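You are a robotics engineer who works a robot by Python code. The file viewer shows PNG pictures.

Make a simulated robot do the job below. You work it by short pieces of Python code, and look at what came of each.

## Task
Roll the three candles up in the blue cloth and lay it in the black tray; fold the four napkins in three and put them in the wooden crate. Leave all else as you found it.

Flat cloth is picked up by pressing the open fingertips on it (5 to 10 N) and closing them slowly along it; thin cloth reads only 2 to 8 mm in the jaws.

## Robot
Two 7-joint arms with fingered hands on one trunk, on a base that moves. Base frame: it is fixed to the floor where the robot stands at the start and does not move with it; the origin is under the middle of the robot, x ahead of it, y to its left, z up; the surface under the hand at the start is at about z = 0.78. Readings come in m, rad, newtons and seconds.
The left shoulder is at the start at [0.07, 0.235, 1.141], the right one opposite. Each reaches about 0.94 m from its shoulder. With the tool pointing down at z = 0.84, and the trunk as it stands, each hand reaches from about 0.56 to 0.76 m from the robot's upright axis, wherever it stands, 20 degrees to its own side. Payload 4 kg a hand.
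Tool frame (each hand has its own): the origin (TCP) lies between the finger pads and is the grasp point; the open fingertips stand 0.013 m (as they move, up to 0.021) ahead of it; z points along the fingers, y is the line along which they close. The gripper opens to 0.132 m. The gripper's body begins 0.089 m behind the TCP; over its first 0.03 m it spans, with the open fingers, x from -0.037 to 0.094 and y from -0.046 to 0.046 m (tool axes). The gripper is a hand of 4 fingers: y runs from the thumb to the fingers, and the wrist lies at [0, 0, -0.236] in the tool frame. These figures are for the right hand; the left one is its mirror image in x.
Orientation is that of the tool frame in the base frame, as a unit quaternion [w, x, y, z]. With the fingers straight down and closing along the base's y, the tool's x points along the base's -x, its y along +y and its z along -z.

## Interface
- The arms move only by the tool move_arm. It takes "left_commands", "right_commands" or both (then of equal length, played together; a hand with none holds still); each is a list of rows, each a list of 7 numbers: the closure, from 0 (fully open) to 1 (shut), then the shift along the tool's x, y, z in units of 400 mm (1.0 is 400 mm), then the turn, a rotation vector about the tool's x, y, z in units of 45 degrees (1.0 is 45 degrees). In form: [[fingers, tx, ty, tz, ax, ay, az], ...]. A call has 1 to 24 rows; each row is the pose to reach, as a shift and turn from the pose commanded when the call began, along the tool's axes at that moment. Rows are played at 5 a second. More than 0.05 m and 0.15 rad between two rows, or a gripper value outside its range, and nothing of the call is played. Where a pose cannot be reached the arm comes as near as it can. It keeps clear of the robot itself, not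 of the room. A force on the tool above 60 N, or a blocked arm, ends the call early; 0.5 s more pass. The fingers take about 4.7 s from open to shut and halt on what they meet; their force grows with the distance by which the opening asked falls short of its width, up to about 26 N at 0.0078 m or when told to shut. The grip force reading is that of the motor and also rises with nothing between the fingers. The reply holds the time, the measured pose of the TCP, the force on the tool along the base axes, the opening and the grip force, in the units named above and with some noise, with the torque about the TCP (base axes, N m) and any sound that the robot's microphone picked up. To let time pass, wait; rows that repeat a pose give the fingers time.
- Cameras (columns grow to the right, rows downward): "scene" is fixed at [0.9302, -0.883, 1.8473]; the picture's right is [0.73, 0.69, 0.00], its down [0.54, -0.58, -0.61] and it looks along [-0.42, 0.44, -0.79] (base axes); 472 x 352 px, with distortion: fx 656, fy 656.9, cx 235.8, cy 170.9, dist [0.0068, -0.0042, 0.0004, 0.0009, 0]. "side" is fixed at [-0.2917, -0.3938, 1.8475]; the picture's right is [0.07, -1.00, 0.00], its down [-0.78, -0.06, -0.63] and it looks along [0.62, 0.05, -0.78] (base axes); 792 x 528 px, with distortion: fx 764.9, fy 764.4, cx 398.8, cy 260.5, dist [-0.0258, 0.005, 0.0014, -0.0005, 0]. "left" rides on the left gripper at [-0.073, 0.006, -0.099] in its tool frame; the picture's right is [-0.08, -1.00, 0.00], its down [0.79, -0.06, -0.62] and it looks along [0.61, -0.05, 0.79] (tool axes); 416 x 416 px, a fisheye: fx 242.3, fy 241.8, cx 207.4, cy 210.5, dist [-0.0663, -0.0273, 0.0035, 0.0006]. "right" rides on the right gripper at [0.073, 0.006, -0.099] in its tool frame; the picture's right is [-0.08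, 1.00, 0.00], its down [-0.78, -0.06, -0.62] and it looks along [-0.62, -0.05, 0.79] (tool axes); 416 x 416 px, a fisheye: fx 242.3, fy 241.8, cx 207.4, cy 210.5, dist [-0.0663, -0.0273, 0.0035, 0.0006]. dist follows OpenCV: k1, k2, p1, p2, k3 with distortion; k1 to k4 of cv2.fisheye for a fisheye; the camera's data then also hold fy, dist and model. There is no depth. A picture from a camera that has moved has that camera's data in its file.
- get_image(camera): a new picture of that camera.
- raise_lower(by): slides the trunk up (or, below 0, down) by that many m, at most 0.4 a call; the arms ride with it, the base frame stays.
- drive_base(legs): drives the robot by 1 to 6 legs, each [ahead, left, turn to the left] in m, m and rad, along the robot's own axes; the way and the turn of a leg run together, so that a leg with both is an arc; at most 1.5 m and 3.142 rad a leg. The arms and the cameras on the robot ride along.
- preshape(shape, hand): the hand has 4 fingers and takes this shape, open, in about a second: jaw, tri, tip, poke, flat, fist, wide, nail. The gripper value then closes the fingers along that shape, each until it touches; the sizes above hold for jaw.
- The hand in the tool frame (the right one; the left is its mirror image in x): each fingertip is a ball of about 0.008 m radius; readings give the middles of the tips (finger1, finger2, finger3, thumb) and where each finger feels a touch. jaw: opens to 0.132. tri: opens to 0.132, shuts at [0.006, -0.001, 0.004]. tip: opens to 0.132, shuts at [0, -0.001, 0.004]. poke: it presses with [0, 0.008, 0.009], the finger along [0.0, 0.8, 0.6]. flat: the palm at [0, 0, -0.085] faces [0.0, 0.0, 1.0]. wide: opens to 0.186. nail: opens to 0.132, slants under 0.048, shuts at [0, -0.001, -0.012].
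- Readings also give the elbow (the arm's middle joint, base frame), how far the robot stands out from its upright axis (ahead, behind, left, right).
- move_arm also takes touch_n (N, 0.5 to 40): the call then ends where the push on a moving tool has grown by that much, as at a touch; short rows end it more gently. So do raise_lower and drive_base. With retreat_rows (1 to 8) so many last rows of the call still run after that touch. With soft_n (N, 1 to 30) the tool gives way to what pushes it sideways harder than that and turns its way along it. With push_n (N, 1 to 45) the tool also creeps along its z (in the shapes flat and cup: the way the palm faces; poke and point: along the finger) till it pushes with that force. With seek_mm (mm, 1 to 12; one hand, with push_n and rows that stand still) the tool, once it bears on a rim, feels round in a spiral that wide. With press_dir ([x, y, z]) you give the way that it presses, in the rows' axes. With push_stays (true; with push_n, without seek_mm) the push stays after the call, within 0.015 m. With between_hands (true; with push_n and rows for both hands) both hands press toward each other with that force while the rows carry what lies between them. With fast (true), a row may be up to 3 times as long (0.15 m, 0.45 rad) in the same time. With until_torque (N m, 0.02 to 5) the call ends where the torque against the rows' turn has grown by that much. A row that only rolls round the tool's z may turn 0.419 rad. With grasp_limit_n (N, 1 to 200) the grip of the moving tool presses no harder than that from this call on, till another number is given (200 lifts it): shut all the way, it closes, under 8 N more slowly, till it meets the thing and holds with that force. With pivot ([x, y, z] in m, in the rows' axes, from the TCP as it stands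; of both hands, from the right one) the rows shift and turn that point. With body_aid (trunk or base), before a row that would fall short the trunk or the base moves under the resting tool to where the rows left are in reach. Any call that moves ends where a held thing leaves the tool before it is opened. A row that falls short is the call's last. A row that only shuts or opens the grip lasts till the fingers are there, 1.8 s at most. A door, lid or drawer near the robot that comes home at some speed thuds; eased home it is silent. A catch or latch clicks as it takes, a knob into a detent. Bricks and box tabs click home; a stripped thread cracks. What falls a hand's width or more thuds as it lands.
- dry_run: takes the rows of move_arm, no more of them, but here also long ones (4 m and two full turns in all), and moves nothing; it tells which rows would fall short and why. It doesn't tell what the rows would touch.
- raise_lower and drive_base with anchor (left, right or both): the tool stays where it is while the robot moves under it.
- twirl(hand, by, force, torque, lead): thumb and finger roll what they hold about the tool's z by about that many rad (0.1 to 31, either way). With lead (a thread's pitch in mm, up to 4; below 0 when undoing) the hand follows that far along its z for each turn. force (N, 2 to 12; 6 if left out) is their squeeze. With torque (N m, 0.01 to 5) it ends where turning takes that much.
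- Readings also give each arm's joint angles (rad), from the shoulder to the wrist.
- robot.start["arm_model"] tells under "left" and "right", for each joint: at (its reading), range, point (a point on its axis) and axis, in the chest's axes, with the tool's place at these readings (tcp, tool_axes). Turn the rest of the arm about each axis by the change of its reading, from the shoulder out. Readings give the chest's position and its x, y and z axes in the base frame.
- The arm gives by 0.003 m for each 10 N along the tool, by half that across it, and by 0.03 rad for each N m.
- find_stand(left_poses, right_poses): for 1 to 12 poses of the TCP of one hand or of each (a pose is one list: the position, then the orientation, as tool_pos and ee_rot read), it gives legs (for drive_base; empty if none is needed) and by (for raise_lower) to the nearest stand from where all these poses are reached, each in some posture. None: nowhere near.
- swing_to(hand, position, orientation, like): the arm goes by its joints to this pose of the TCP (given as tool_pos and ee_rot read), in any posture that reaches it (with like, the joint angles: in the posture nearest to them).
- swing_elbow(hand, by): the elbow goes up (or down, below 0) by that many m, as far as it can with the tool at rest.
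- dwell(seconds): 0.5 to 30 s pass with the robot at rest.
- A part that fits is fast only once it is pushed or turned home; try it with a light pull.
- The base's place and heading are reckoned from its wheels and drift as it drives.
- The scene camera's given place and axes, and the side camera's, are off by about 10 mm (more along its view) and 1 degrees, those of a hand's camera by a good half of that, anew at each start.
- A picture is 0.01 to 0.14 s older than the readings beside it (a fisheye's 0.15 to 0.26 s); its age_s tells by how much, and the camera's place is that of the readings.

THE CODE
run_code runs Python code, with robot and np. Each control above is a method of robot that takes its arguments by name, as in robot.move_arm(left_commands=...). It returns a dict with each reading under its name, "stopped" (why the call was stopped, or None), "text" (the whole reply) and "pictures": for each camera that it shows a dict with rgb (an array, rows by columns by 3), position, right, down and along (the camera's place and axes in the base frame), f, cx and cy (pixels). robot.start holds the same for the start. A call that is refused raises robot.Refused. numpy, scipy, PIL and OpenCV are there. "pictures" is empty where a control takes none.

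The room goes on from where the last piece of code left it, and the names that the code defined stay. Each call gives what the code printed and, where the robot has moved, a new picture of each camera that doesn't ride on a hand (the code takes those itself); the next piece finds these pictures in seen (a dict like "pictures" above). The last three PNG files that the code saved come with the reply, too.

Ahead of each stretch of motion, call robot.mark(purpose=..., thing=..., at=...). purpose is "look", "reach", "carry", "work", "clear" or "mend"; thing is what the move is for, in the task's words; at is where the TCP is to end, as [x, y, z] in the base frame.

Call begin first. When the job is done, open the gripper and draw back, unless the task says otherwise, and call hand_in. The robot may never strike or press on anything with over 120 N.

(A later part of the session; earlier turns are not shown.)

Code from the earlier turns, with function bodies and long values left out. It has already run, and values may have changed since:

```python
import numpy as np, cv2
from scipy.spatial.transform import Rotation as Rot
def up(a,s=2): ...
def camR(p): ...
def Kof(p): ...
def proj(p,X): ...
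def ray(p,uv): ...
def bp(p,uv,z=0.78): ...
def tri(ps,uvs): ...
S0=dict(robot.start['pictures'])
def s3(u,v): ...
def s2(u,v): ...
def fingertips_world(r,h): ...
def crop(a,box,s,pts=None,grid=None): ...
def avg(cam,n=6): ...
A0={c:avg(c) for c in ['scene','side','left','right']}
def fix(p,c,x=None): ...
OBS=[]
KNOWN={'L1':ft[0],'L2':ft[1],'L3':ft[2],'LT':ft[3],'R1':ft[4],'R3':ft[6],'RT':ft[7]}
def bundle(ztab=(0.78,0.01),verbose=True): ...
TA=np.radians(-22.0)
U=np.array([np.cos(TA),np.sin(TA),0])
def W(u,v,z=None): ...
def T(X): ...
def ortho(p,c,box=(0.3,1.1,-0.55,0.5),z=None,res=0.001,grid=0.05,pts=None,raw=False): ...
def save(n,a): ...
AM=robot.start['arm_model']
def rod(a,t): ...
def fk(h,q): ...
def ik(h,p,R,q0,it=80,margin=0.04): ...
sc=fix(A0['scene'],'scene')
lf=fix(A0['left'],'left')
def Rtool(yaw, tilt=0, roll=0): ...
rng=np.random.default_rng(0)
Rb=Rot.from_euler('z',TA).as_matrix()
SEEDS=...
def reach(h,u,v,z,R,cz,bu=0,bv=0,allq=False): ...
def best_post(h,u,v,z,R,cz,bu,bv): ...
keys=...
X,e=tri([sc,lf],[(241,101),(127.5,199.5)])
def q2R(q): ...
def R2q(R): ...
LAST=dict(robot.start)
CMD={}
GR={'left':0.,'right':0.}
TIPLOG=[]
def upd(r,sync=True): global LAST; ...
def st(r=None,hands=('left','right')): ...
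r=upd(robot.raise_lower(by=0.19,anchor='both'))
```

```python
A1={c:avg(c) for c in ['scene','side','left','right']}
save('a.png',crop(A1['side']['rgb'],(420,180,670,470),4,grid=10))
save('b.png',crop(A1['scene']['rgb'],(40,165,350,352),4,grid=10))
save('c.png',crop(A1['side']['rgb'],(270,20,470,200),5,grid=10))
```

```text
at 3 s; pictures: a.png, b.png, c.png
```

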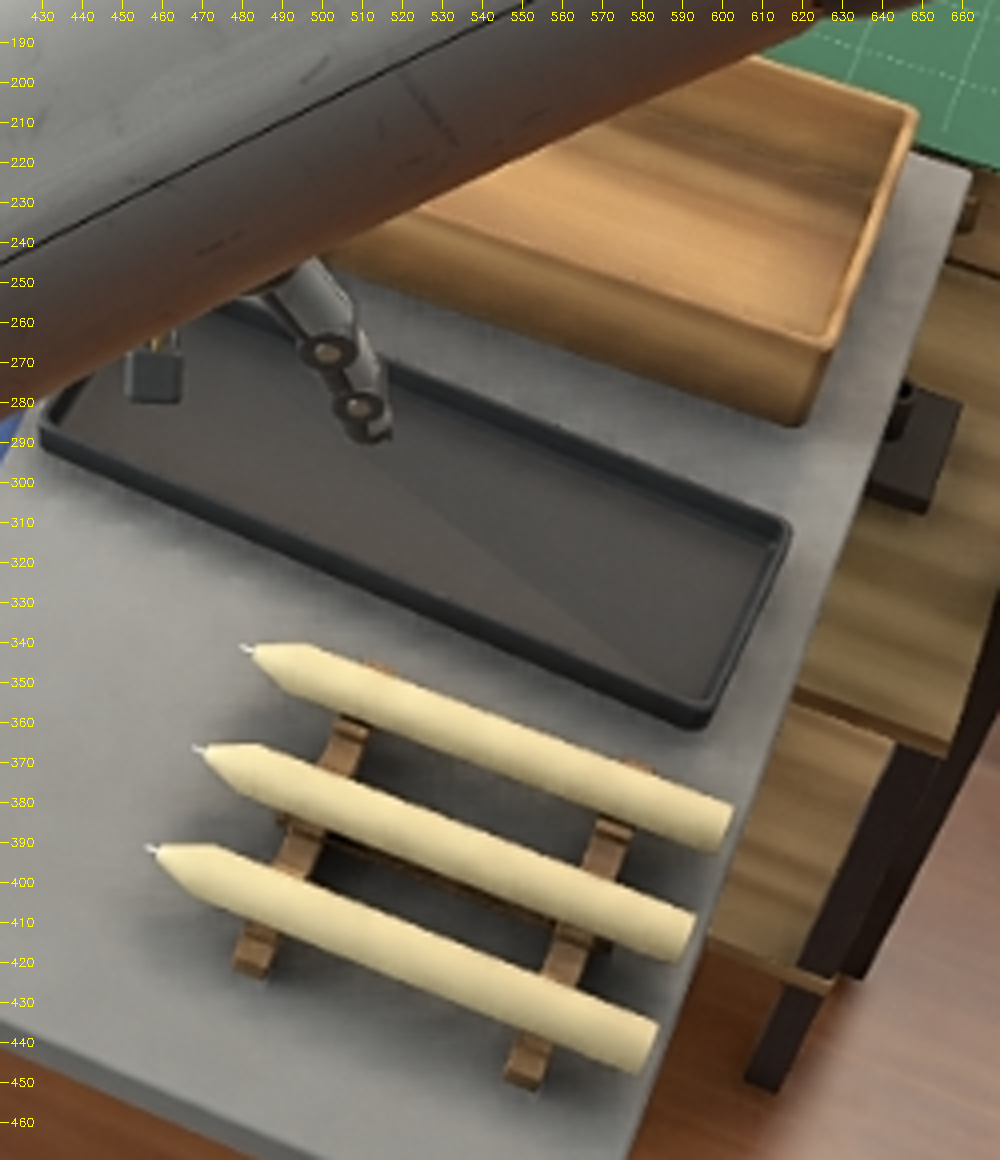

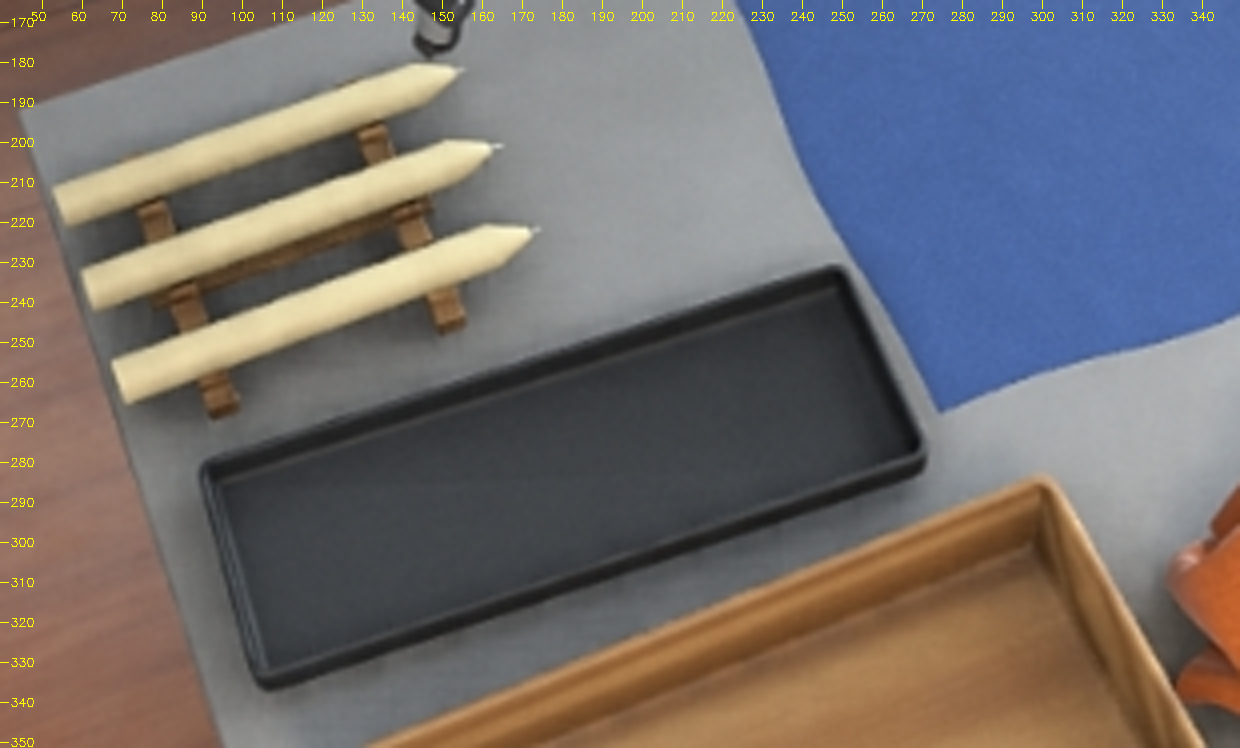

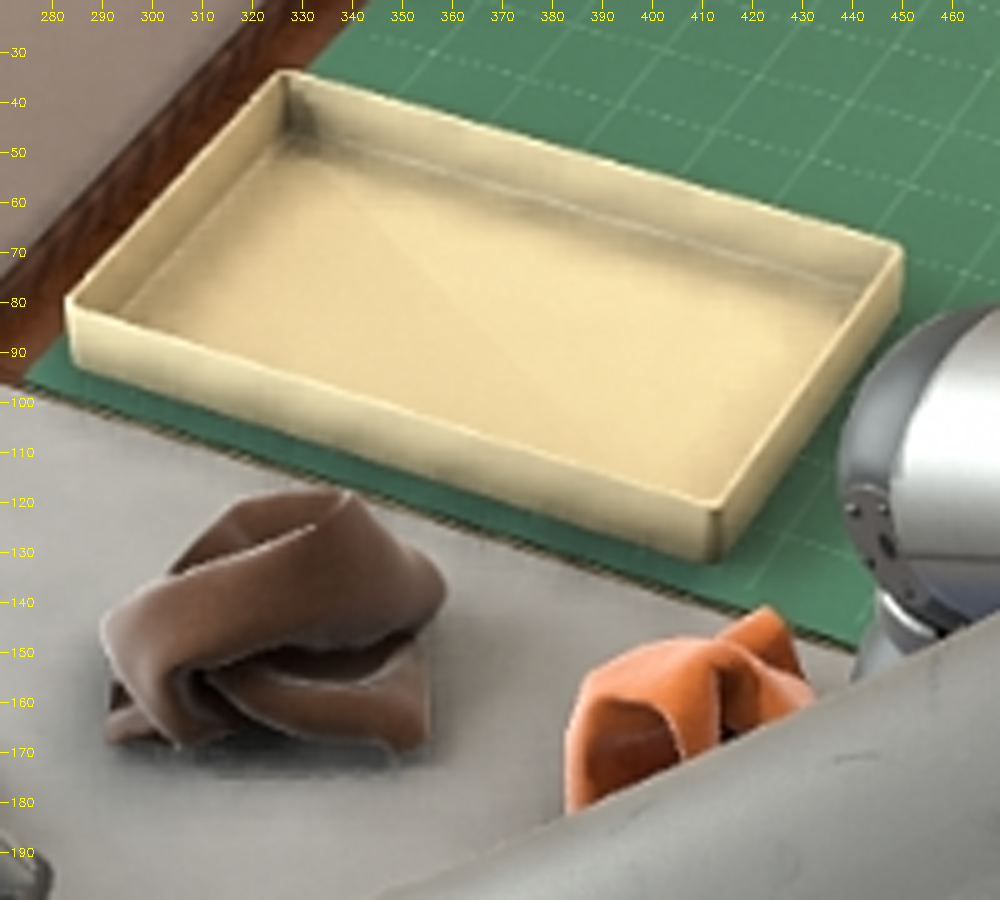

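```python
def ob(c,pic,n,uv,s=0.8): OBS.append((c,pic,n,np.array(uv,float),s))
def c_(x0,y0,s): return lambda x,y:(x0+(x+.5)/s-.5,y0+(y+.5)/s-.5)
a=c_(420,180,4); b=c_(40,165,4)
OBS[:]=[o for o in OBS if not(o[2].startswith('wick') and o[0]!='right')]
for n,p1,p2 in [('wick1',a(146,848),b(466,69)),('wick2',a(192,747),b(504,145)),('wick3',a(240,647),b(541,229)),
                ('butt1',a(649,1050),b(59,207)),('butt2',a(686,940),b(87,290)),('butt3',a(724,829),b(119,383)),
                ('trayNL',a(39,424),b(843,264)),('trayNR',a(711,708),b(199,464)),('trayFR',a(794,524),b(257,683))]:
    ob('side',A1['side'],n,p1); ob('scene',A1['scene'],n,p2)
ob('side',A1['side'],'nearR',(362,386.5),1.2)
ob('scene',A1['scene'],'trayFL',b(927,451)); ob('right',S0['right'],'trayFL',s2(1267-832,485),1.5)
ob('right',S0['right'],'trayNL',s2(1315-832,380),1.5); ob('right',S0['right'],'trayNR',s2(935-832,276),1.5)
ob('scene',A1['scene'],'crateNL',b(1047,476)); ob('right',S0['right'],'crateNL',s2(1285-832,557),1.5)
P,zt=bundle()
for k in P: print(k,T(P[k]).round(4))
sd=fix(A1['side'],'side'); sc=fix(A1['scene'],'scene')
for z in(.825,.835):
    print(z,'crate NR,FR',T(bp(sd,a(834,346),z)).round(3),T(bp(sd,a(919,110),z)).round(3))
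print('crate NR bottom',T(bp(sd,a(803,428),.78)).round(3))
```

```text
zt 0.7796977847212435
{'scene': [0.0086, 0.001, 0.0047, 0.0076, 0.002, 0.0276], 'side': [0.0018, -0.0042, -0.0031, -0.0064, 0.0031, -0.0024], 'left': [-0.0002, 0.0005, -0.003, 0.0033, 0.0003, 0.0049], 'right': [0.0064, 0.0006, -0.0072, -0.002, 0.0027, -0.0106]}
res right trayNL [1.3 2.2]
res right trayNR [-1.4  1.9]
butt1 [ 0.4497 -0.4929  0.804 ]
butt2 [ 0.4993 -0.4918  0.8042]
butt3 [ 0.5521 -0.4908  0.8042]
crateNL [ 0.7698 -0.1394  0.8385]
farL [0.6994 0.1068 0.7818]
farR [ 0.6984 -0.151   0.782 ]
nearL [0.4006 0.112  0.7815]
nearR [ 0.4001 -0.1473  0.7817]
tabNL [0.3632 0.4093 0.7797]
tabNR [ 0.3702 -0.4988  0.7796]
trayFL [ 0.7228 -0.1712  0.8022]
trayFR [ 0.71   -0.4747  0.7993]
trayNL [ 0.6182 -0.1663  0.7985]
trayNR [ 0.6038 -0.4694  0.8017]
wick1 [ 0.4469 -0.2915  0.8027]
wick2 [ 0.4966 -0.2896  0.8028]
wick3 [ 0.5489 -0.2889  0.8037]
0.825 crate NR,FR [ 0.789 -0.464  0.825] [ 0.943 -0.462  0.825]
0.835 crate NR,FR [ 0.78  -0.464  0.835] [ 0.932 -0.462  0.835]
crate NR bottom [ 0.777 -0.464  0.78 ]
at 3 s; pictures: none, as the robot has not moved
```

```python
r=upd(robot.drive_base(legs=[[0.1287,-0.0765,float(TA)]])); st(); print(r['robot x, y, heading'],T(np.array(r['chest position'])),r['stands out'])
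A2={c:avg(c,3) for c in ['left','right']}
ims=[]
for c in['left','right']:
    q=fix(A2[c],c); im=crop(A2[c]['rgb'],(0,0,416,416),2,proj(q,np.array(list(P.values())))); ims.append(im)
save('h.png',np.hstack(ims))
```

```text
t 5.6 stopped None {}
  left T [0.6184, -0.1428, 0.9871] y [-0.0, 1.0, -0.0] z [-0.01, -0.0, -1.0] F [0.2, 0.2, -0.4] w 0.1318 gf 0.0 elb [0.54, 0.11, 1.42] q [1.88, -0.13, -2.06, 1.54, -1.05, 0.33, -1.46]
  right T [0.534, -0.4823, 0.9799] y [-0.01, 1.0, -0.0] z [0.01, -0.0, -1.0] F [0.1, 0.5, 0.0] w 0.1318 gf 0.0 elb [0.32, -0.59, 1.46] q [-0.52, 2.07, 0.08, 2.13, -0.93, 0.11, 0.75]
[0.114, -0.1032, -0.381] [ 0.14720264 -0.05388028  1.3295    ] [0.58, 0.29, 0.3, 0.63]
at 6 s; pictures: scene, side, h.png
```

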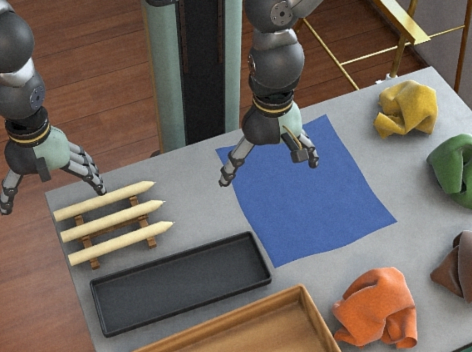

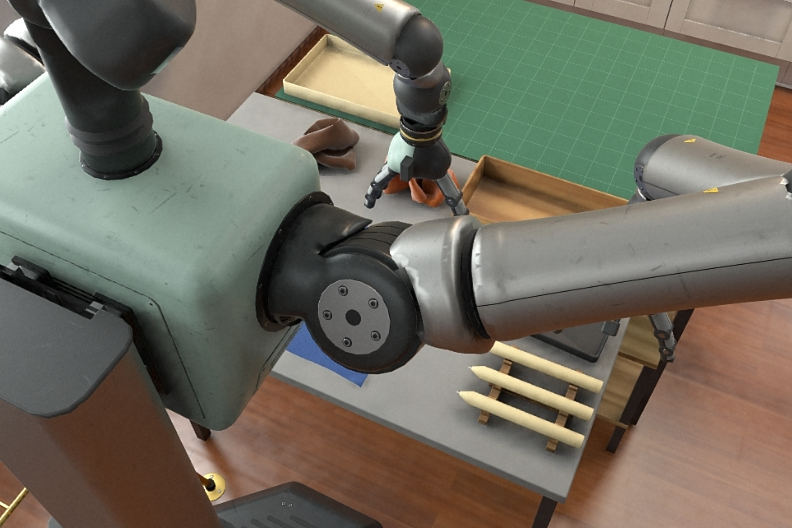

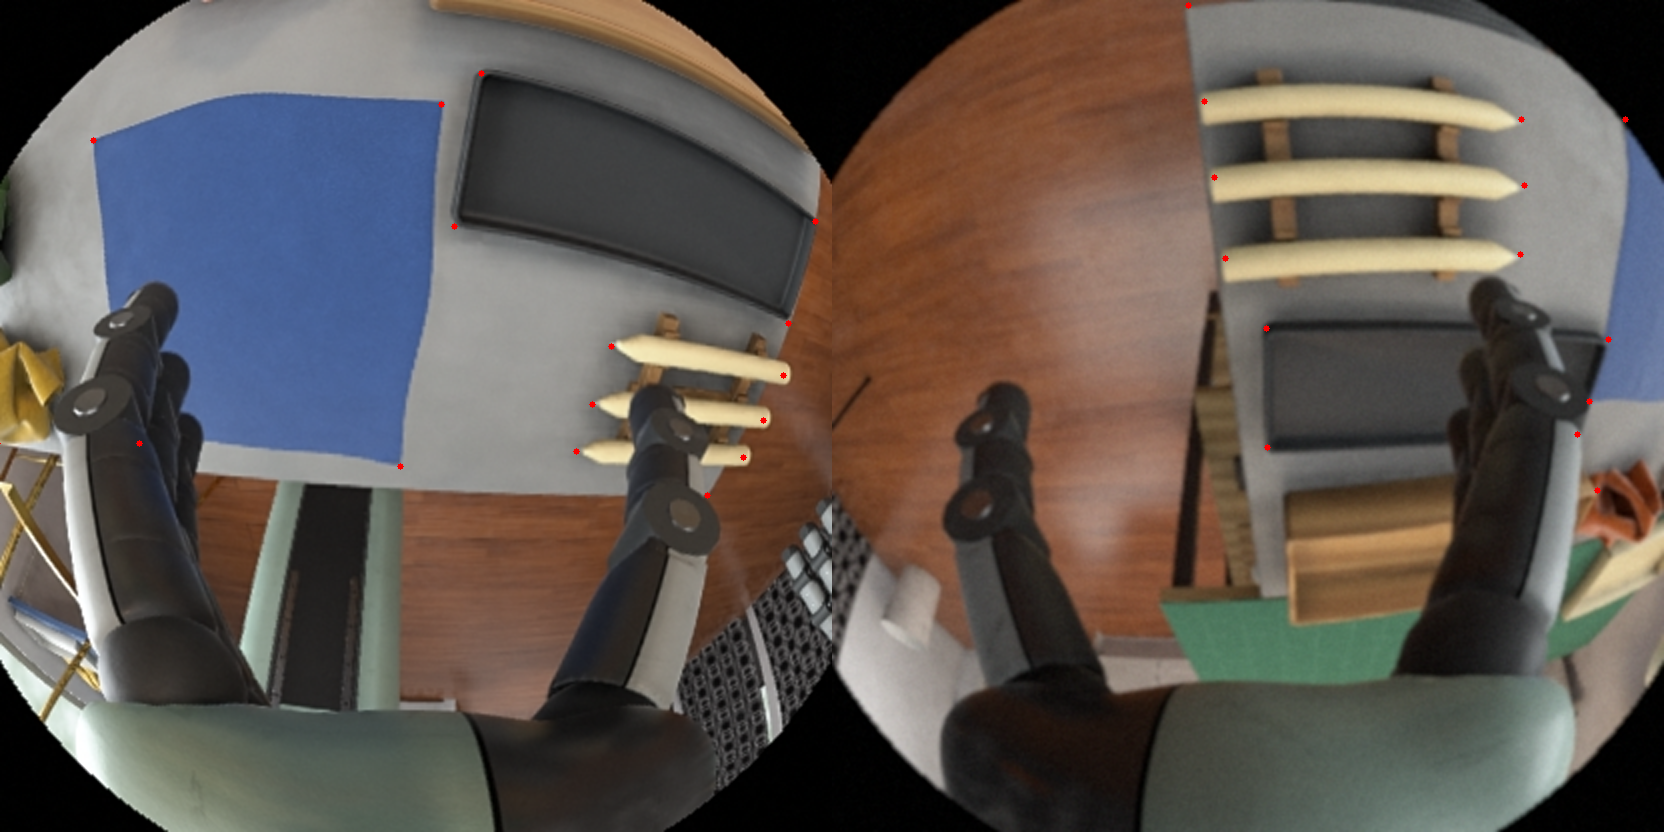

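```python
from scipy.interpolate import PchipInterpolator, CubicSpline
from scipy.spatial.transform import Slerp
HS=('left','right')
def cl(w): return float(np.clip(1-w/0.132,0,1))
def wp(u,v,z,yaw=180,tilt=0,roll=0,c=None): return (W(u,v,z),Rtool(yaw,tilt,roll),c)
def curve(h,wps,knots=None,start=None):
    p0,R0=CMD[h] if start is None else start[:2]; ps=[p0]+[w[0] for w in wps]; Rs=[R0]+[w[1] for w in wps]
    cs=[GR[h] if start is None else start[2]]
    for w in wps: cs.append(cs[-1] if w[2] is None else w[2])
    d=[max(np.linalg.norm(ps[i+1]-ps[i]),0.33*Rot.from_matrix(Rs[i].T@Rs[i+1]).magnitude(),1e-4) for i in range(len(wps))]
    L=sum(d); s=np.r_[0,np.cumsum(d)]/L if knots is None else np.r_[0,knots]
    s[-1]=1
    pt=PchipInterpolator(s,T(np.array(ps))); sl=Slerp(s,Rot.from_matrix(Rs))
    def f(t):
        t=float(np.clip(t,0,1)); a=pt(t); return (W(*a),sl(t).as_matrix(),float(np.interp(t,s,cs)))
    return f,L,float(np.abs(np.diff(cs)).sum())
def prof(n,a=2.0,b=3.0):
    k=np.arange(1,n+1); v=np.minimum(1,np.minimum(k/(a+.5),(n+1-k)/(b+.5))); return np.cumsum(v)/v.sum()
def torows(h,poses,ref=None):
    p0,R0=CMD[h] if ref is None else ref
    return [[float(np.clip(c,0,1))]+(R0.T@(p-p0)/0.4).tolist()+(Rot.from_matrix(R0.T@R).as_rotvec()/(np.pi/4)).tolist() for p,R,c in poses]
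def okstep(h,poses,dp=.049,da=.147):
    p,R=CMD[h]
    for a,b,c in poses:
        if np.linalg.norm(a-p)>dp or Rot.from_matrix(R.T@b).magnitude()>da: return False
        p,R=a,b
    return True
def plan(paths,speed=0.2,n=None,knots=None,hold=0,grip_time=True):
    cv={h:curve(h,w,knots) for h,w in paths.items()}
    if n is None:
        n=max(max(int(np.ceil(L/speed/.2))+2,int(np.ceil(dc/.0426)) if grip_time else 0) for f,L,dc in cv.values())
    while True:
        po={h:[cv[h][0](t) for t in prof(n)] for h in cv}
        if all(okstep(h,po[h]) for h in po): break
        n+=1
    for h in po: po[h]+= [po[h][-1]]*hold
    return po
def dry(po):
    n=len(next(iter(po.values()))); idx=list(range(n)) if n<=24 else np.linspace(0,n-1,24).round().astype(int)
    r=robot.dry_run(**{h+'_commands':torows(h,[po[h][i] for i in idx]) for h in po})
    ok='every row is in reach' in r['text']
    if not ok: print('DRY:',r['text'])
    return ok
def play(po,check=True,show=True,**kw):
    if check and not dry(po): raise RuntimeError('not in reach')
    n=len(next(iter(po.values()))); k=int(np.ceil(n/24)); cuts=np.linspace(0,n,k+1).round().astype(int)
    for a,b in zip(cuts[:-1],cuts[1:]):
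        r=robot.move_arm(**{h+'_commands':torows(h,po[h][a:b]) for h in po},**kw)
        for h in po: GR[h]=po[h][b-1][2]
        old=dict(CMD); upd(r)
        for h in HS:
            if h not in po: CMD[h]=old[h]
            elif not r['stopped'] and 'push_n' not in kw and 'soft_n' not in kw:
                e=np.linalg.norm(po[h][b-1][0]-CMD[h][0])
                F=np.linalg.norm(r[h+'_contact_force'])
                if e>0.004: print('off by',h,T(CMD[h][0]-po[h][b-1][0]).round(4))
                if F>2.5 and e<0.008: CMD[h]=po[h][b-1][:2]
        extra=[l for l in r['text'].split('\n') if not l.startswith(('left_','right_','time_s','trunk travel','robot x','stands out','chest '))]
        if extra: print('  >>',extra)
        if r['stopped']: break
    if show: print('rows',n); st(r,tuple(po))
    return r
def go(paths,speed=0.2,n=None,knots=None,hold=0,grip_time=True,**kw):
    return play(plan(paths,speed,n,knots,hold,grip_time),**kw)
def mark(purpose,thing,u,v,z): robot.mark(purpose=purpose,thing=thing,at=W(u,v,z).round(4).tolist())
PIC={}
def snap(cams=('left','right'),n=3,s=2,name='h.png',pts=None):
    ims=[]
    for c in cams:
        PIC[c]=avg(c,n)
        ims.append(crop(PIC[c]['rgb'],(0,0,PIC[c]['rgb'].shape[1],PIC[c]['rgb'].shape[0]),s,None if pts is None else proj(fix(PIC[c],c),pts),grid=50))
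    if name: save(name,np.hstack(ims))
mark('reach','candles',0.4483,-0.40,0.87)
po=plan({'right':[wp(0.4483,-0.40,0.88,c=cl(.036))],'left':[wp(0.52,0.17,0.95,c=cl(.05))]})
r=play(po); print(r['text'])
snap(pts=np.array([P[k] for k in P]))
```

```text
>> ["left joints allow a turn about the tool's z of: [2.793, -3.142]", "right joints allow a turn about the tool's z of: [3.665, -2.443]"]
rows 18
t 10.1 stopped None {}
  right T [0.447, -0.3987, 0.8811] y [-1.0, -0.0, 0.0] z [-0.0, 0.0, -1.0] F [0.1, 0.2, 0.0] w 0.0353 gf 0.1 elb [0.4, -0.57, 1.42] q [-0.96, 2.2, 0.12, 2.33, -0.62, -0.28, -0.6]
  left T [0.5191, 0.172, 0.9492] y [-1.0, 0.0, -0.0] z [0.0, -0.0, -1.0] F [0.1, -0.1, 0.0] w 0.0499 gf 0.0 elb [0.46, 0.42, 1.38] q [1.84, 0.83, -2.16, 2.3, -1.16, -0.12, -0.18]
time_s: 10.1
left_tool_pos: [0.5457, -0.035, 0.9492]
left_ee_rot: [0.0, -0.558, 0.83, -0.002]
left_contact_force: [0.1, -0.1, 0.0]
left_moment: [0.02, 0.02, 0.0]
left_grip_width: 0.0499
left_finger_force: 0.0
left_shape: jaw
left_fingertips: [[-0.0228, 0.0331, 0.0051], [0.0003, 0.0327, 0.0053], [0.0229, 0.0335, 0.0043], [0.0002, -0.0339, 0.0032]]
left_joint angles: [1.838, 0.829, -2.159, 2.302, -1.155, -0.122, -0.178]
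left_elbow: [0.587, 0.221, 1.3799]
right_tool_pos: [0.2651, -0.5371, 0.8811]
right_ee_rot: [0.001, -0.56, 0.828, 0.002]
right_contact_force: [0.2, 0.1, 0.0]
right_moment: [-0.01, 0.03, 0.0]
right_grip_width: 0.0353
right_finger_force: 0.1
right_shape: jaw
right_fingertips: [[0.0231, 0.0261, 0.0058], [-0.0001, 0.0255, 0.007], [-0.0234, 0.0257, 0.007], [-0.0001, -0.0275, 0.0031]]
right_joint angles: [-0.96, 2.196, 0.115, 2.332, -0.616, -0.284, -0.599]
right_elbow: [0.1591, -0.6741, 1.4222]
left joints allow a turn about the tool's z of: [2.793, -3.142]
right joints allow a turn about the tool's z of: [3.665, -2.443]
trunk travel left (down, up): [-0.809, 0.131]
robot x, y, heading: [0.114, -0.1031, -0.381]
stands out: [0.45, 0.29, 0.55, 0.6]
chest position: [0.1166, -0.1017, 1.3293]
chest axes: [[0.9276, -0.3735, -0.0028], [0.3735, 0.9276, 0.0004], [0.0024, -0.0014, 1.0]]
at 10 s; pictures: scene, side, h.png
```

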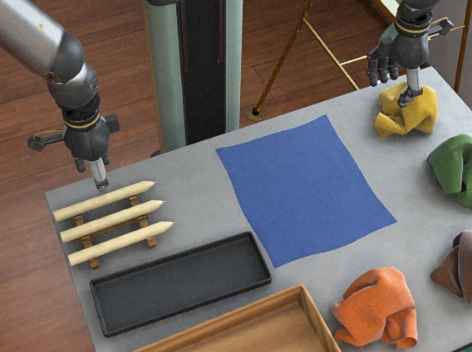

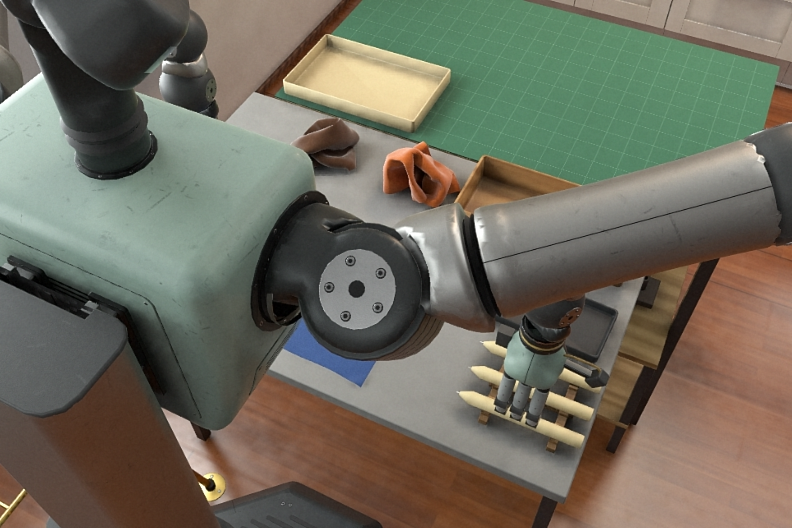

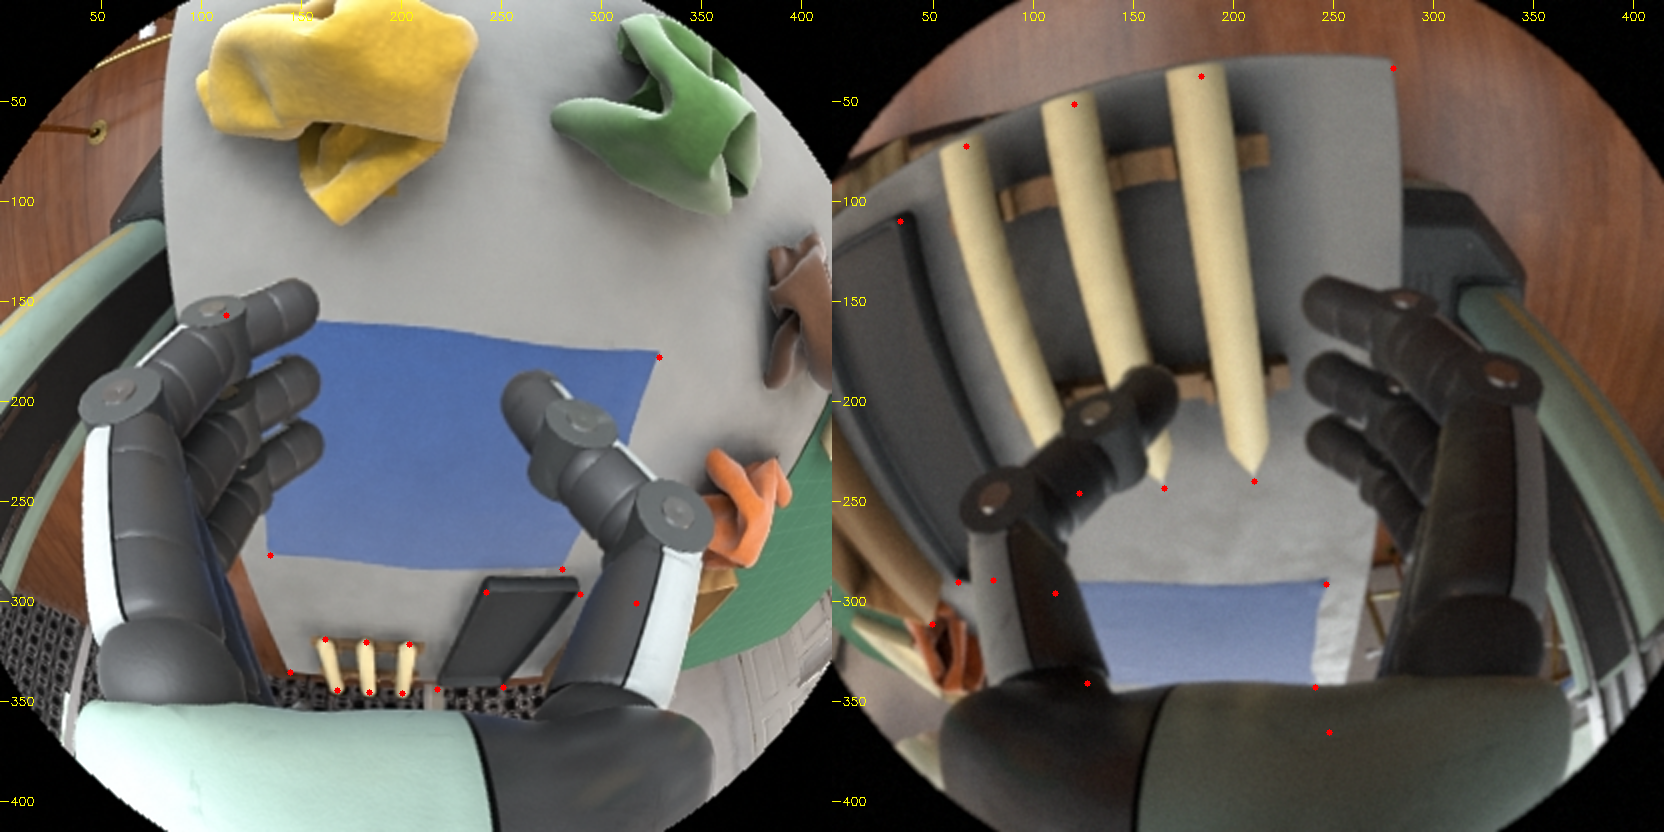

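```python
A3=dict(PIC); R3=LAST
h2=lambda x,y:s2(x-832,y)
for h,obs in {'right':[h2(1329,300),h2(1329,376),h2(1327,439),h2(1149,395)],'left':[s2(293,305),s2(294,381),s2(300,444),s2(531,402)]}.items():
    f=fingertips_world(LAST,h); print(h,(proj(fix(A3[h],h),f)-np.array(obs)).round(1).tolist())
    for i in range(4):
        KNOWN[h+'a%d'%i]=f[i]; ob(h,A3[h],h+'a%d'%i,obs[i],1.5)
for n,uv in [('butt1',h2(1196,70)),('butt2',h2(1069,101)),('butt3',h2(962,143)),('wick1',h2(1256,484)),('nearR',h2(1324,581)),('tabNR',h2(1392,58))]: ob('right',A3['right'],n,uv,2)
for n,uv in [('farL',s2(660,352)),('nearR',s2(268,553))]: ob('left',A3['left'],n,uv,1.5)
for n,uv in [('farL',s2(93,141)),('farR',s2(442,101)),('nearR',s2(402,465)),('wick3',s2(612,344)),('wick2',s2(593,403)),('wick1',s2(578,451))]: ob('left',A2['left'],n,uv,1.)
for n,uv in [('wick1',h2(1527,120)),('wick2',h2(1529,185)),('wick3',h2(1525,254)),('butt1',h2(1203,106)),('butt2',h2(1213,184)),('butt3',h2(1225,263))]: ob('right',A2['right'],n,uv,1.5)
P,zt=bundle()
for k in P: print(k,T(P[k]).round(4))
def totool(h,pic,uv,x,r=None):
    r=LAST if r is None else r
    q=fix(pic,h); R=q2R(r[h+'_ee_rot']); p=np.array(r[h+'_tool_pos'])
    o=R.T@(q['position']-p); d=R.T@ray(q,uv)[0]; return o+d*(x-o[0])/d[0]
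print('thumb joints',totool('right',A3['right'],h2(1090,412),.011).round(3),totool('right',A3['right'],h2(990,497),.011).round(3))
print('finger joints',totool('right',A3['right'],h2(1403,299),.033).round(3),totool('right',A3['right'],h2(1502,374),.033).round(3))
save('a.png',ortho(A3['right'],'right',box=(0.38,0.6,-0.52,-0.26),z=0.8035,res=.0003,grid=.01))
```

```text
right [[-4.6, 6.9], [-5.4, 5.0], [-4.1, 4.5], [-8.3, 6.5]]
left [[-1.7, 3.1], [0.8, 2.9], [-1.2, 3.2], [2.9, 2.7]]
zt 0.7821394567827145
{'scene': [0.0097, 0.0018, -0.0007, 0.0068, 0.0033, 0.0301], 'side': [0.0021, -0.0046, -0.0077, -0.0084, 0.0027, 0.0048], 'left': [0.0002, 0.0024, -0.0062, 0.0033, -0.0011, 0.0066], 'right': [0.0031, 0.0039, -0.0082, -0.0033, -0.0001, -0.0115]}
res right trayNL [1.8 2.5]
res right trayNR [-1.8  3. ]
res right righta3 [-3.1  1.2]
butt1 [ 0.4537 -0.4951  0.8077]
butt2 [ 0.5034 -0.4937  0.8083]
butt3 [ 0.5559 -0.4924  0.8084]
crateNL [ 0.7719 -0.1402  0.8412]
farL [0.7    0.1081 0.7841]
farR [ 0.7007 -0.1521  0.7844]
nearL [0.4009 0.1113 0.7839]
nearR [ 0.4014 -0.149   0.7841]
tabNL [0.3625 0.4095 0.7821]
tabNR [ 0.3733 -0.5015  0.7822]
trayFL [ 0.7249 -0.1721  0.8048]
trayFR [ 0.714  -0.4756  0.804 ]
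trayNL [ 0.6203 -0.1671  0.8015]
trayNR [ 0.6073 -0.4706  0.8056]
wick1 [ 0.449  -0.293   0.8076]
wick2 [ 0.4986 -0.291   0.8069]
wick3 [ 0.5512 -0.2902  0.8072]
thumb joints [ 0.011 -0.035 -0.018] [ 0.011 -0.053 -0.046]
finger joints [ 0.033  0.039 -0.015] [ 0.033  0.049 -0.047]
at 10 s; pictures: a.png
```

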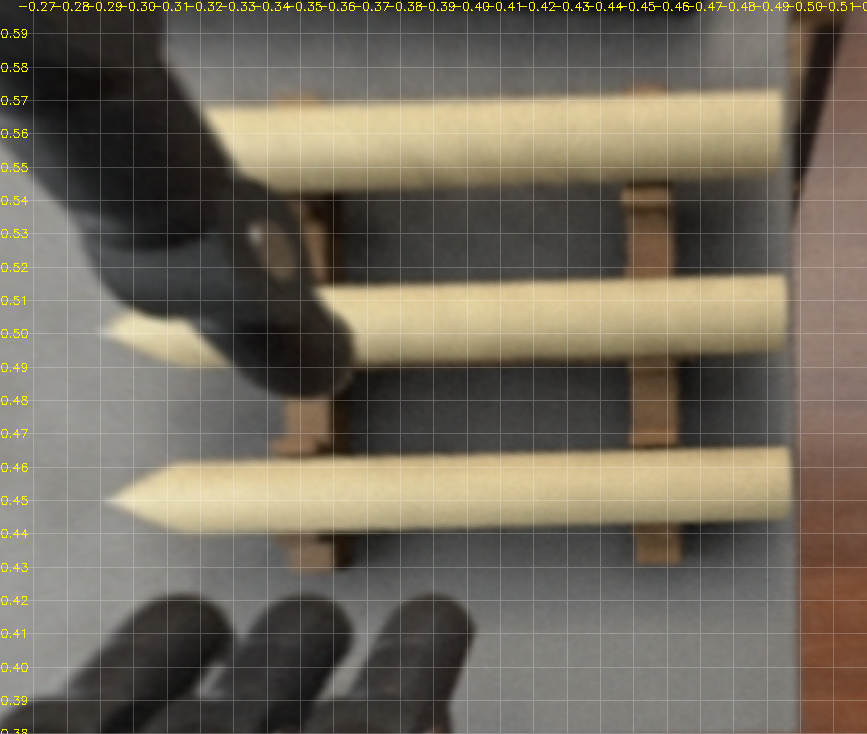

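```python
ZT=0.782
_st=st
def play(po,check=True,show=True,**kw):
    if check and not dry(po): raise RuntimeError('not in reach')
    n=len(next(iter(po.values()))); k=int(np.ceil(n/24)); cuts=np.linspace(0,n,k+1).round().astype(int)
    for a,b in zip(cuts[:-1],cuts[1:]):
        r=robot.move_arm(**{h+'_commands':torows(h,po[h][a:b]) for h in po},**kw)
        for h in po: GR[h]=po[h][b-1][2]
        old=dict(CMD); upd(r)
        for h in HS:
            if h not in po: CMD[h]=old[h]
            elif not r['stopped'] and 'push_n' not in kw and 'soft_n' not in kw:
                e=np.linalg.norm(po[h][b-1][0]-CMD[h][0])
                if e>0.004: print('off by',h,T(CMD[h][0]-po[h][b-1][0]).round(4))
                if e<0.008: CMD[h]=po[h][b-1][:2]
        extra=[l for l in r['text'].split('\n') if not l.startswith(('left_','right_','time_s','trunk travel','robot x','stands out','chest ','left joints allow','right joints allow'))]
        if extra: print('  >>',extra)
        if r['stopped']: break
    if show: print('rows',n); st(r,tuple(po))
    return r
def grip(cs,n=None,**kw):
    n=n or max(1,max(int(np.ceil(abs(c-GR[h])/.3)) for h,c in cs.items()))
    return play({h:[(CMD[h][0],CMD[h][1],GR[h]+(c-GR[h])*(i+1)/n) for i in range(n)] for h,c in cs.items()},check=False,**kw)
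CMD['right']=wp(0.4483,-0.40,0.88)[:2]
mark('reach','candles',0.4522,-0.40,0.812)
go({'right':[wp(0.4522,-0.40,0.85,181.2),wp(0.4522,-0.40,0.812,181.2)]},speed=.1)
r=grip({'right':1.0},n=1,grasp_limit_n=10); print([k for k in r if k.startswith('right')])
snap(('right',))
```

```text
DRY: right hand would fall short: row 5, 6 (row 5: joint 1 at its end (1 is at the shoulder); short by 0.012 m and 0.0 rad; another posture of the arm reaches the last pose; with body_aid the robot looks for a place from which the rows are in reach)
right fingertips at the last pose, as now bent (base frame): [[0.236, -0.551, 0.807], [0.244, -0.53, 0.807], [0.252, -0.508, 0.807], [0.294, -0.548, 0.81]]
Traceback (most recent call last):
  File "code17", line 27, in <module>
    go({'right':[wp(0.4522,-0.40,0.85,181.2),wp(0.4522,-0.40,0.812,181.2)]},speed=.1)
    ~~^^^^^^^^^^^^^^^^^^^^^^^^^^^^^^^^^^^^^^^^^^^^^^^^^^^^^^^^^^^^^^^^^^^^^^^^^^^^^^^
  File "code15", line 65, in go
    return play(plan(paths,speed,n,knots,hold,grip_time),**kw)
  File "code17", line 5, in play
    if check and not dry(po): raise RuntimeError('not in reach')
                              ^^^^^^^^^^^^^^^^^^^^^^^^^^^^^^^^^^
RuntimeError: not in reach
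at 10 s; pictures: scene, side
```

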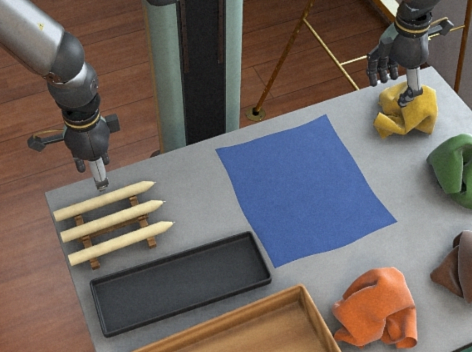

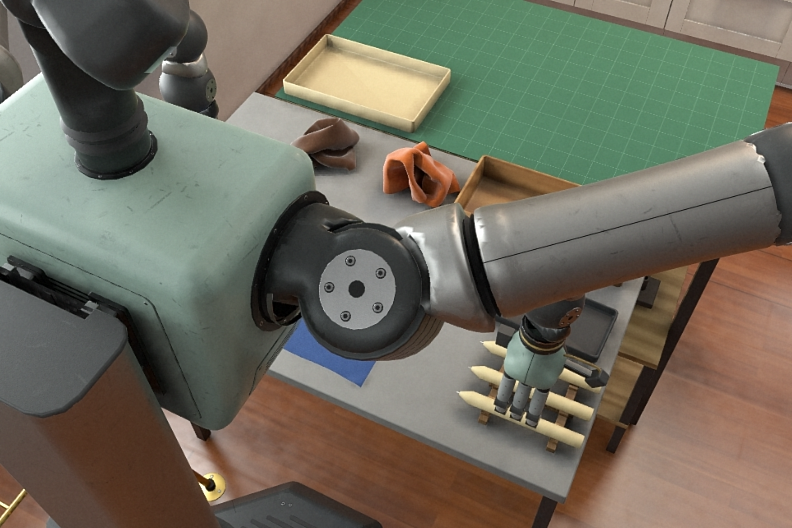

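```python
def chest(r=None):
    r=LAST if r is None else r
    return np.array(r['chest position']),np.array(r['chest axes']).T
def loc(p,R):
    c,A=chest(); return A.T@(p-c),A.T@R
def manifold(h,p,R,n=150):
    pl_,Rl=loc(p,R); lo,hi=np.array(AM[h]['range']).T; out=[]
    for k in range(n):
        q,e=ik(h,pl_,Rl,rng.uniform(lo,hi),it=60)
        if e<1e-3: out.append(q)
    c,A=chest()
    o=[(q,T(c+A@fk(h,q)[2][3]),min((q-lo).min(),(hi-q).min())) for q in out]
    o.sort(key=lambda a:a[1][2]); return o
print(chest()[1].round(3))
for pose in [(0.4522,-0.40,0.83),(0.51,-0.025,0.80),(0.42,-0.11,0.79)]:
    print(pose); last=None
    for q,el,m in manifold('right',*wp(*pose)[:2]):
        if last is None or np.abs(q-last).max()>.25: print('  ',q.round(2),el.round(2),round(m,2)); last=q
```

```text
[[ 0.928  0.374  0.002]
 [-0.374  0.928 -0.001]
 [-0.003  0.     1.   ]]
(0.4522, -0.4, 0.83)
   [-0.32 -0.12  0.4   2.21  0.06 -1.87  2.67] [ 0.13 -0.25  0.99] 0.14
   [-0.26 -0.24  0.54  2.21 -0.22 -1.87  2.77] [ 0.15 -0.22  0.99] 0.14
   [-0.37  0.06  0.22  2.2   0.46 -1.88  2.52] [ 0.12 -0.31  1.  ] 0.13
   [-0.15 -0.36  0.72  2.2  -0.55 -1.89  2.89] [ 0.19 -0.18  1.  ] 0.04
   [-0.38  0.23  0.06  2.19  0.8  -1.91  2.4 ] [ 0.12 -0.37  1.  ] 0.1
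   [-0.36  0.38 -0.07  2.17  1.06 -1.95  2.32] [ 0.13 -0.41  1.02] 0.06
   [ 0.09  1.17 -0.54  2.14 -1.43 -0.56 -0.92] [ 0.25 -0.6   1.18] 0.04
   [ 0.42  1.29 -0.97  2.15 -1.26 -0.5  -0.88] [ 0.28 -0.61  1.23] 0.21
   [ 0.89  1.33 -1.52  2.16 -1.12 -0.46 -0.84] [ 0.3  -0.61  1.26] 0.34
   [ 1.22  1.31 -1.9   2.17 -1.04 -0.43 -0.82] [ 0.32 -0.61  1.28] 0.34
   [ 1.47  1.27 -2.2   2.18 -0.95 -0.41 -0.79] [ 0.34 -0.61  1.3 ] 0.34
   [ 1.55 -0.36  2.3   2.18  0.94 -0.41 -0.12] [ 0.55 -0.18  1.3 ] 0.04
   [ 1.58  1.24 -2.34  2.18 -0.91 -0.4  -0.78] [ 0.35 -0.61  1.31] 0.22
   [ 1.58 -0.33  2.34  2.18  0.9  -0.4  -0.13] [ 0.55 -0.19  1.31] 0.07
   [ 1.65  1.22 -2.43  2.18 -0.87 -0.39 -0.77] [ 0.35 -0.6   1.32] 0.13
   [ 1.63 -0.29  2.4   2.18  0.84 -0.38 -0.15] [ 0.55 -0.21  1.33] 0.11
   [ 1.71  1.19 -2.52  2.18 -0.83 -0.38 -0.75] [ 0.36 -0.6   1.33] 0.05
   [ 1.71 -0.19  2.51  2.19  0.7  -0.35 -0.2 ] [ 0.56 -0.24  1.35] 0.05
(0.51, -0.025, 0.8)
   [ 0.01 -0.02 -0.71  1.79 -0.01 -1.81 -2.42] [ 0.24 -0.26  0.98] 0.2
   [-0.03 -0.09 -0.58  1.78 -0.37 -1.82 -2.2 ] [ 0.23 -0.24  0.98] 0.19
   [-0.05 -0.16 -0.46  1.75 -0.68 -1.84 -2.02] [ 0.22 -0.21  0.99] 0.17
   [ 0.16  0.07 -0.99  1.75  0.7  -1.84 -2.84] [ 0.29 -0.28  0.99] 0.16
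   [-0.06 -0.32 -0.26  1.68 -1.18 -1.92 -1.73] [ 0.22 -0.17  1.  ] 0.08
   [ 1.05  0.15 -1.66  1.63 -1.43 -0.52 -0.1 ] [ 0.51 -0.3   1.16] 0.04
   [ 1.3   0.08 -1.98  1.68 -1.17 -0.32  0.03] [ 0.55 -0.28  1.22] 0.29
   [ 1.49 -0.04 -2.23  1.72 -0.93 -0.17  0.16] [ 0.56 -0.24  1.28] 0.34
   [ 1.68 -0.22 -2.48  1.76 -0.64 -0.05  0.34] [ 0.55 -0.19  1.34] 0.09
(0.42, -0.11, 0.79)
   [-0.26  0.23 -0.68  2.1   0.03 -1.75 -2.46] [ 0.15 -0.34  0.99] 0.25
   [-0.19  0.29 -0.81  2.09  0.31 -1.76 -2.59] [ 0.17 -0.36  0.99] 0.25
   [-0.34  0.08 -0.48  2.09 -0.45 -1.76 -2.22] [ 0.12 -0.3   0.99] 0.24
   [-0.13  0.33 -0.92  2.09  0.51 -1.77 -2.69] [ 0.19 -0.37  0.99] 0.24
   [-0.02  0.38 -1.07  2.07  0.81 -1.8  -2.83] [ 0.22 -0.39  1.  ] 0.17
   [-0.38 -0.07 -0.31  2.07 -0.86 -1.8  -2.03] [ 0.11 -0.25  1.  ] 0.21
   [ 0.04  0.39 -1.15  2.06  0.95 -1.81 -2.89] [ 0.24 -0.39  1.  ] 0.11
   [-0.38 -0.2  -0.18  2.04 -1.15 -1.85 -1.9 ] [ 0.11 -0.21  1.  ] 0.16
   [-0.38 -0.35 -0.05  2.01 -1.43 -1.92 -1.81] [ 0.12 -0.16  1.02] 0.04
   [ 0.98  0.38 -1.77  2.01 -1.42 -0.67  0.07] [ 0.49 -0.38  1.14] 0.04
   [ 1.21  0.29 -2.04  2.03 -1.2  -0.56  0.14] [ 0.53 -0.36  1.2 ] 0.27
   [ 1.42  0.15 -2.29  2.06 -0.95 -0.46  0.25] [ 0.55 -0.31  1.26] 0.28
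   [ 1.59 -0.05 -2.51  2.08 -0.69 -0.38  0.36] [ 0.56 -0.25  1.31] 0.06
at 10 s; pictures: none, as the robot has not moved
```

```python
def jpath(h,q1,n=12):
    q0=np.array(LAST[h+'_joint angles']); c,A=chest()
    for t in np.linspace(0,1,n):
        x,R,pts,_=fk(h,q0+t*(q1-q0)); print(T(c+A@x).round(3),'z',T(A@R[:,2]).round(2),'elb',T(c+A@pts[3]).round(2))
tp=wp(0.4522,-0.40,0.87,181.2)
for s in ([1.0,1.33,-1.65,2.2,-1.1,-.45,-.83],[.5,1.3,-1.05,2.2,-1.25,-.5,-.88]):
    q1,e=ik('right',*loc(*tp[:2]),s); print(q1.round(2),e); jpath('right',q1,8)
```

```text
[ 1.07  1.37 -1.6   2.26 -1.21 -0.4  -0.78] 1.5975673164702006e-05
[ 0.445 -0.397  0.883] z [ 0.  0. -1.] elb [ 0.4  -0.56  1.42]
[ 0.446 -0.472  0.905] z [ 0.04 -0.1  -0.99] elb [ 0.34 -0.59  1.44]
[ 0.43  -0.51   0.912] z [ 0.05 -0.13 -0.99] elb [ 0.29 -0.61  1.43]
[ 0.414 -0.514  0.903] z [ 0.04 -0.11 -0.99] elb [ 0.25 -0.62  1.4 ]
[ 0.408 -0.492  0.887] z [ 0.03 -0.05 -1.  ] elb [ 0.23 -0.63  1.36]
[ 0.415 -0.457  0.873] z [ 0.01  0.   -1.  ] elb [ 0.23 -0.63  1.32]
[ 0.43  -0.422  0.866] z [ 0.    0.03 -1.  ] elb [ 0.26 -0.63  1.29]
[ 0.452 -0.4    0.87 ] z [ 0.  0. -1.] elb [ 0.3  -0.62  1.28]
[ 0.55  1.34 -1.01  2.25 -1.34 -0.43 -0.8 ] 1.3367052953060393e-05
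[ 0.445 -0.397  0.883] z [ 0.  0. -1.] elb [ 0.4  -0.56  1.42]
[ 0.448 -0.458  0.9  ] z [ 0.04 -0.08 -1.  ] elb [ 0.35 -0.59  1.43]
[ 0.439 -0.493  0.907] z [ 0.04 -0.12 -0.99] elb [ 0.3  -0.61  1.42]
[ 0.427 -0.504  0.903] z [ 0.03 -0.12 -0.99] elb [ 0.27 -0.62  1.4 ]
[ 0.42  -0.494  0.892] z [ 0.02 -0.09 -1.  ] elb [ 0.24 -0.63  1.36]
[ 0.422 -0.468  0.88 ] z [ 0.01 -0.05 -1.  ] elb [ 0.24 -0.63  1.32]
[ 0.433 -0.435  0.871] z [-0.   -0.01 -1.  ] elb [ 0.25 -0.63  1.28]
[ 0.452 -0.4    0.87 ] z [ 0.  0. -1.] elb [ 0.28 -0.62  1.25]
at 10 s; pictures: none, as the robot has not moved
```

```python
def swing(h,w,like):
    q1,e=ik(h,*loc(*w[:2]),like)
    r=robot.swing_to(hand=h,position=w[0].tolist(),orientation=R2q(w[1]),like=q1.tolist())
    old=dict(CMD); upd(r); CMD.update({k:old[k] for k in HS if k!=h})
    if not r['stopped'] and np.linalg.norm(CMD[h][0]-w[0])<.004: CMD[h]=w[:2]
    st(r,(h,)); return r
swing('right',tp,[.8,1.35,-1.3,2.25,-1.27,-.42,-.79])
snap(('right',),name=None)
save('a.png',ortho(PIC['right'],'right',box=(0.38,0.6,-0.52,-0.26),z=0.8075,res=.0004,grid=.02))
```

```text
t 14.3 stopped None {}
  right T [0.4521, -0.4, 0.8701] y [-1.0, -0.02, 0.0] z [-0.0, 0.0, -1.0] F [0.1, -0.1, -0.1] w 0.0357 gf 0.1 elb [0.29, -0.62, 1.26] q [0.75, 1.36, -1.23, 2.26, -1.29, -0.41, -0.78]
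at 14 s; pictures: scene, side, a.png
```

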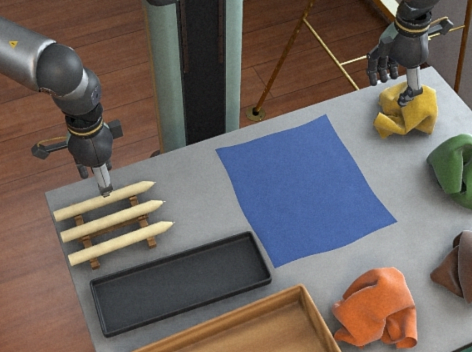

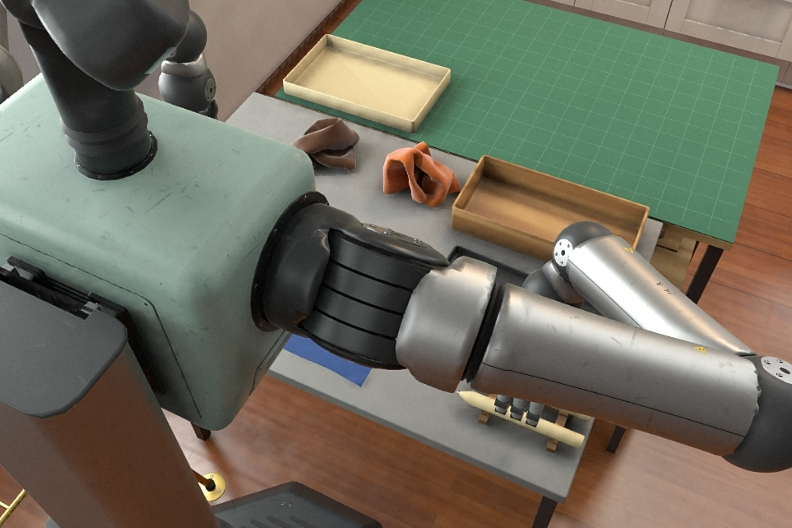

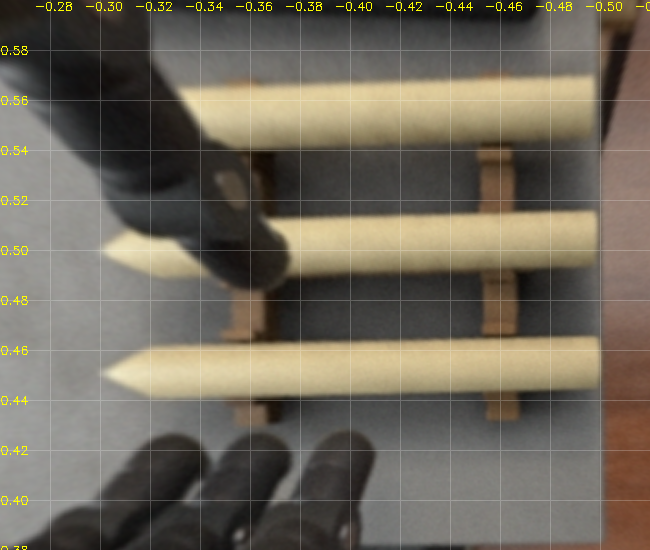

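```python
go({'right':[wp(0.4525,-0.405,0.845,181.2),wp(0.4525,-0.405,0.811,181.2)]},speed=.1)
r=grip({'right':1.0},n=1,grasp_limit_n=10); print({k:r[k] for k in r if k.startswith('right') and 'finger' in k})
snap(('right',))
```

```text
rows 5
t 15.7 stopped None {}
  right T [0.4528, -0.4047, 0.8108] y [-1.0, -0.02, 0.0] z [-0.0, 0.0, -1.0] F [0.1, -0.3, 0.2] w 0.0357 gf 0.0 elb [0.29, -0.61, 1.24] q [0.64, 1.31, -1.28, 2.12, -1.12, -0.5, -0.93]
rows 1
t 17.2 stopped None {'right_touch': [[0.0228, 0.0098, 0.0068], [0.0004, 0.0099, 0.006], [-0.0228, 0.009, 0.006], [-0.0002, -0.011, 0.005]]}
  right T [0.4526, -0.405, 0.8112] y [-1.0, -0.02, -0.0] z [0.0, 0.0, -1.0] F [0.1, -0.2, 0.1] w 0.0167 gf 10.2 elb [0.29, -0.61, 1.24] q [0.64, 1.31, -1.28, 2.12, -1.12, -0.5, -0.93]
{'right_finger_force': 10.2, 'right_fingertips': [[0.0235, 0.0157, 0.0041], [0.0002, 0.0151, 0.0045], [-0.0235, 0.0153, 0.0049], [-0.0003, -0.0184, 0.0027]]}
at 17 s; pictures: scene, side, h.png
```

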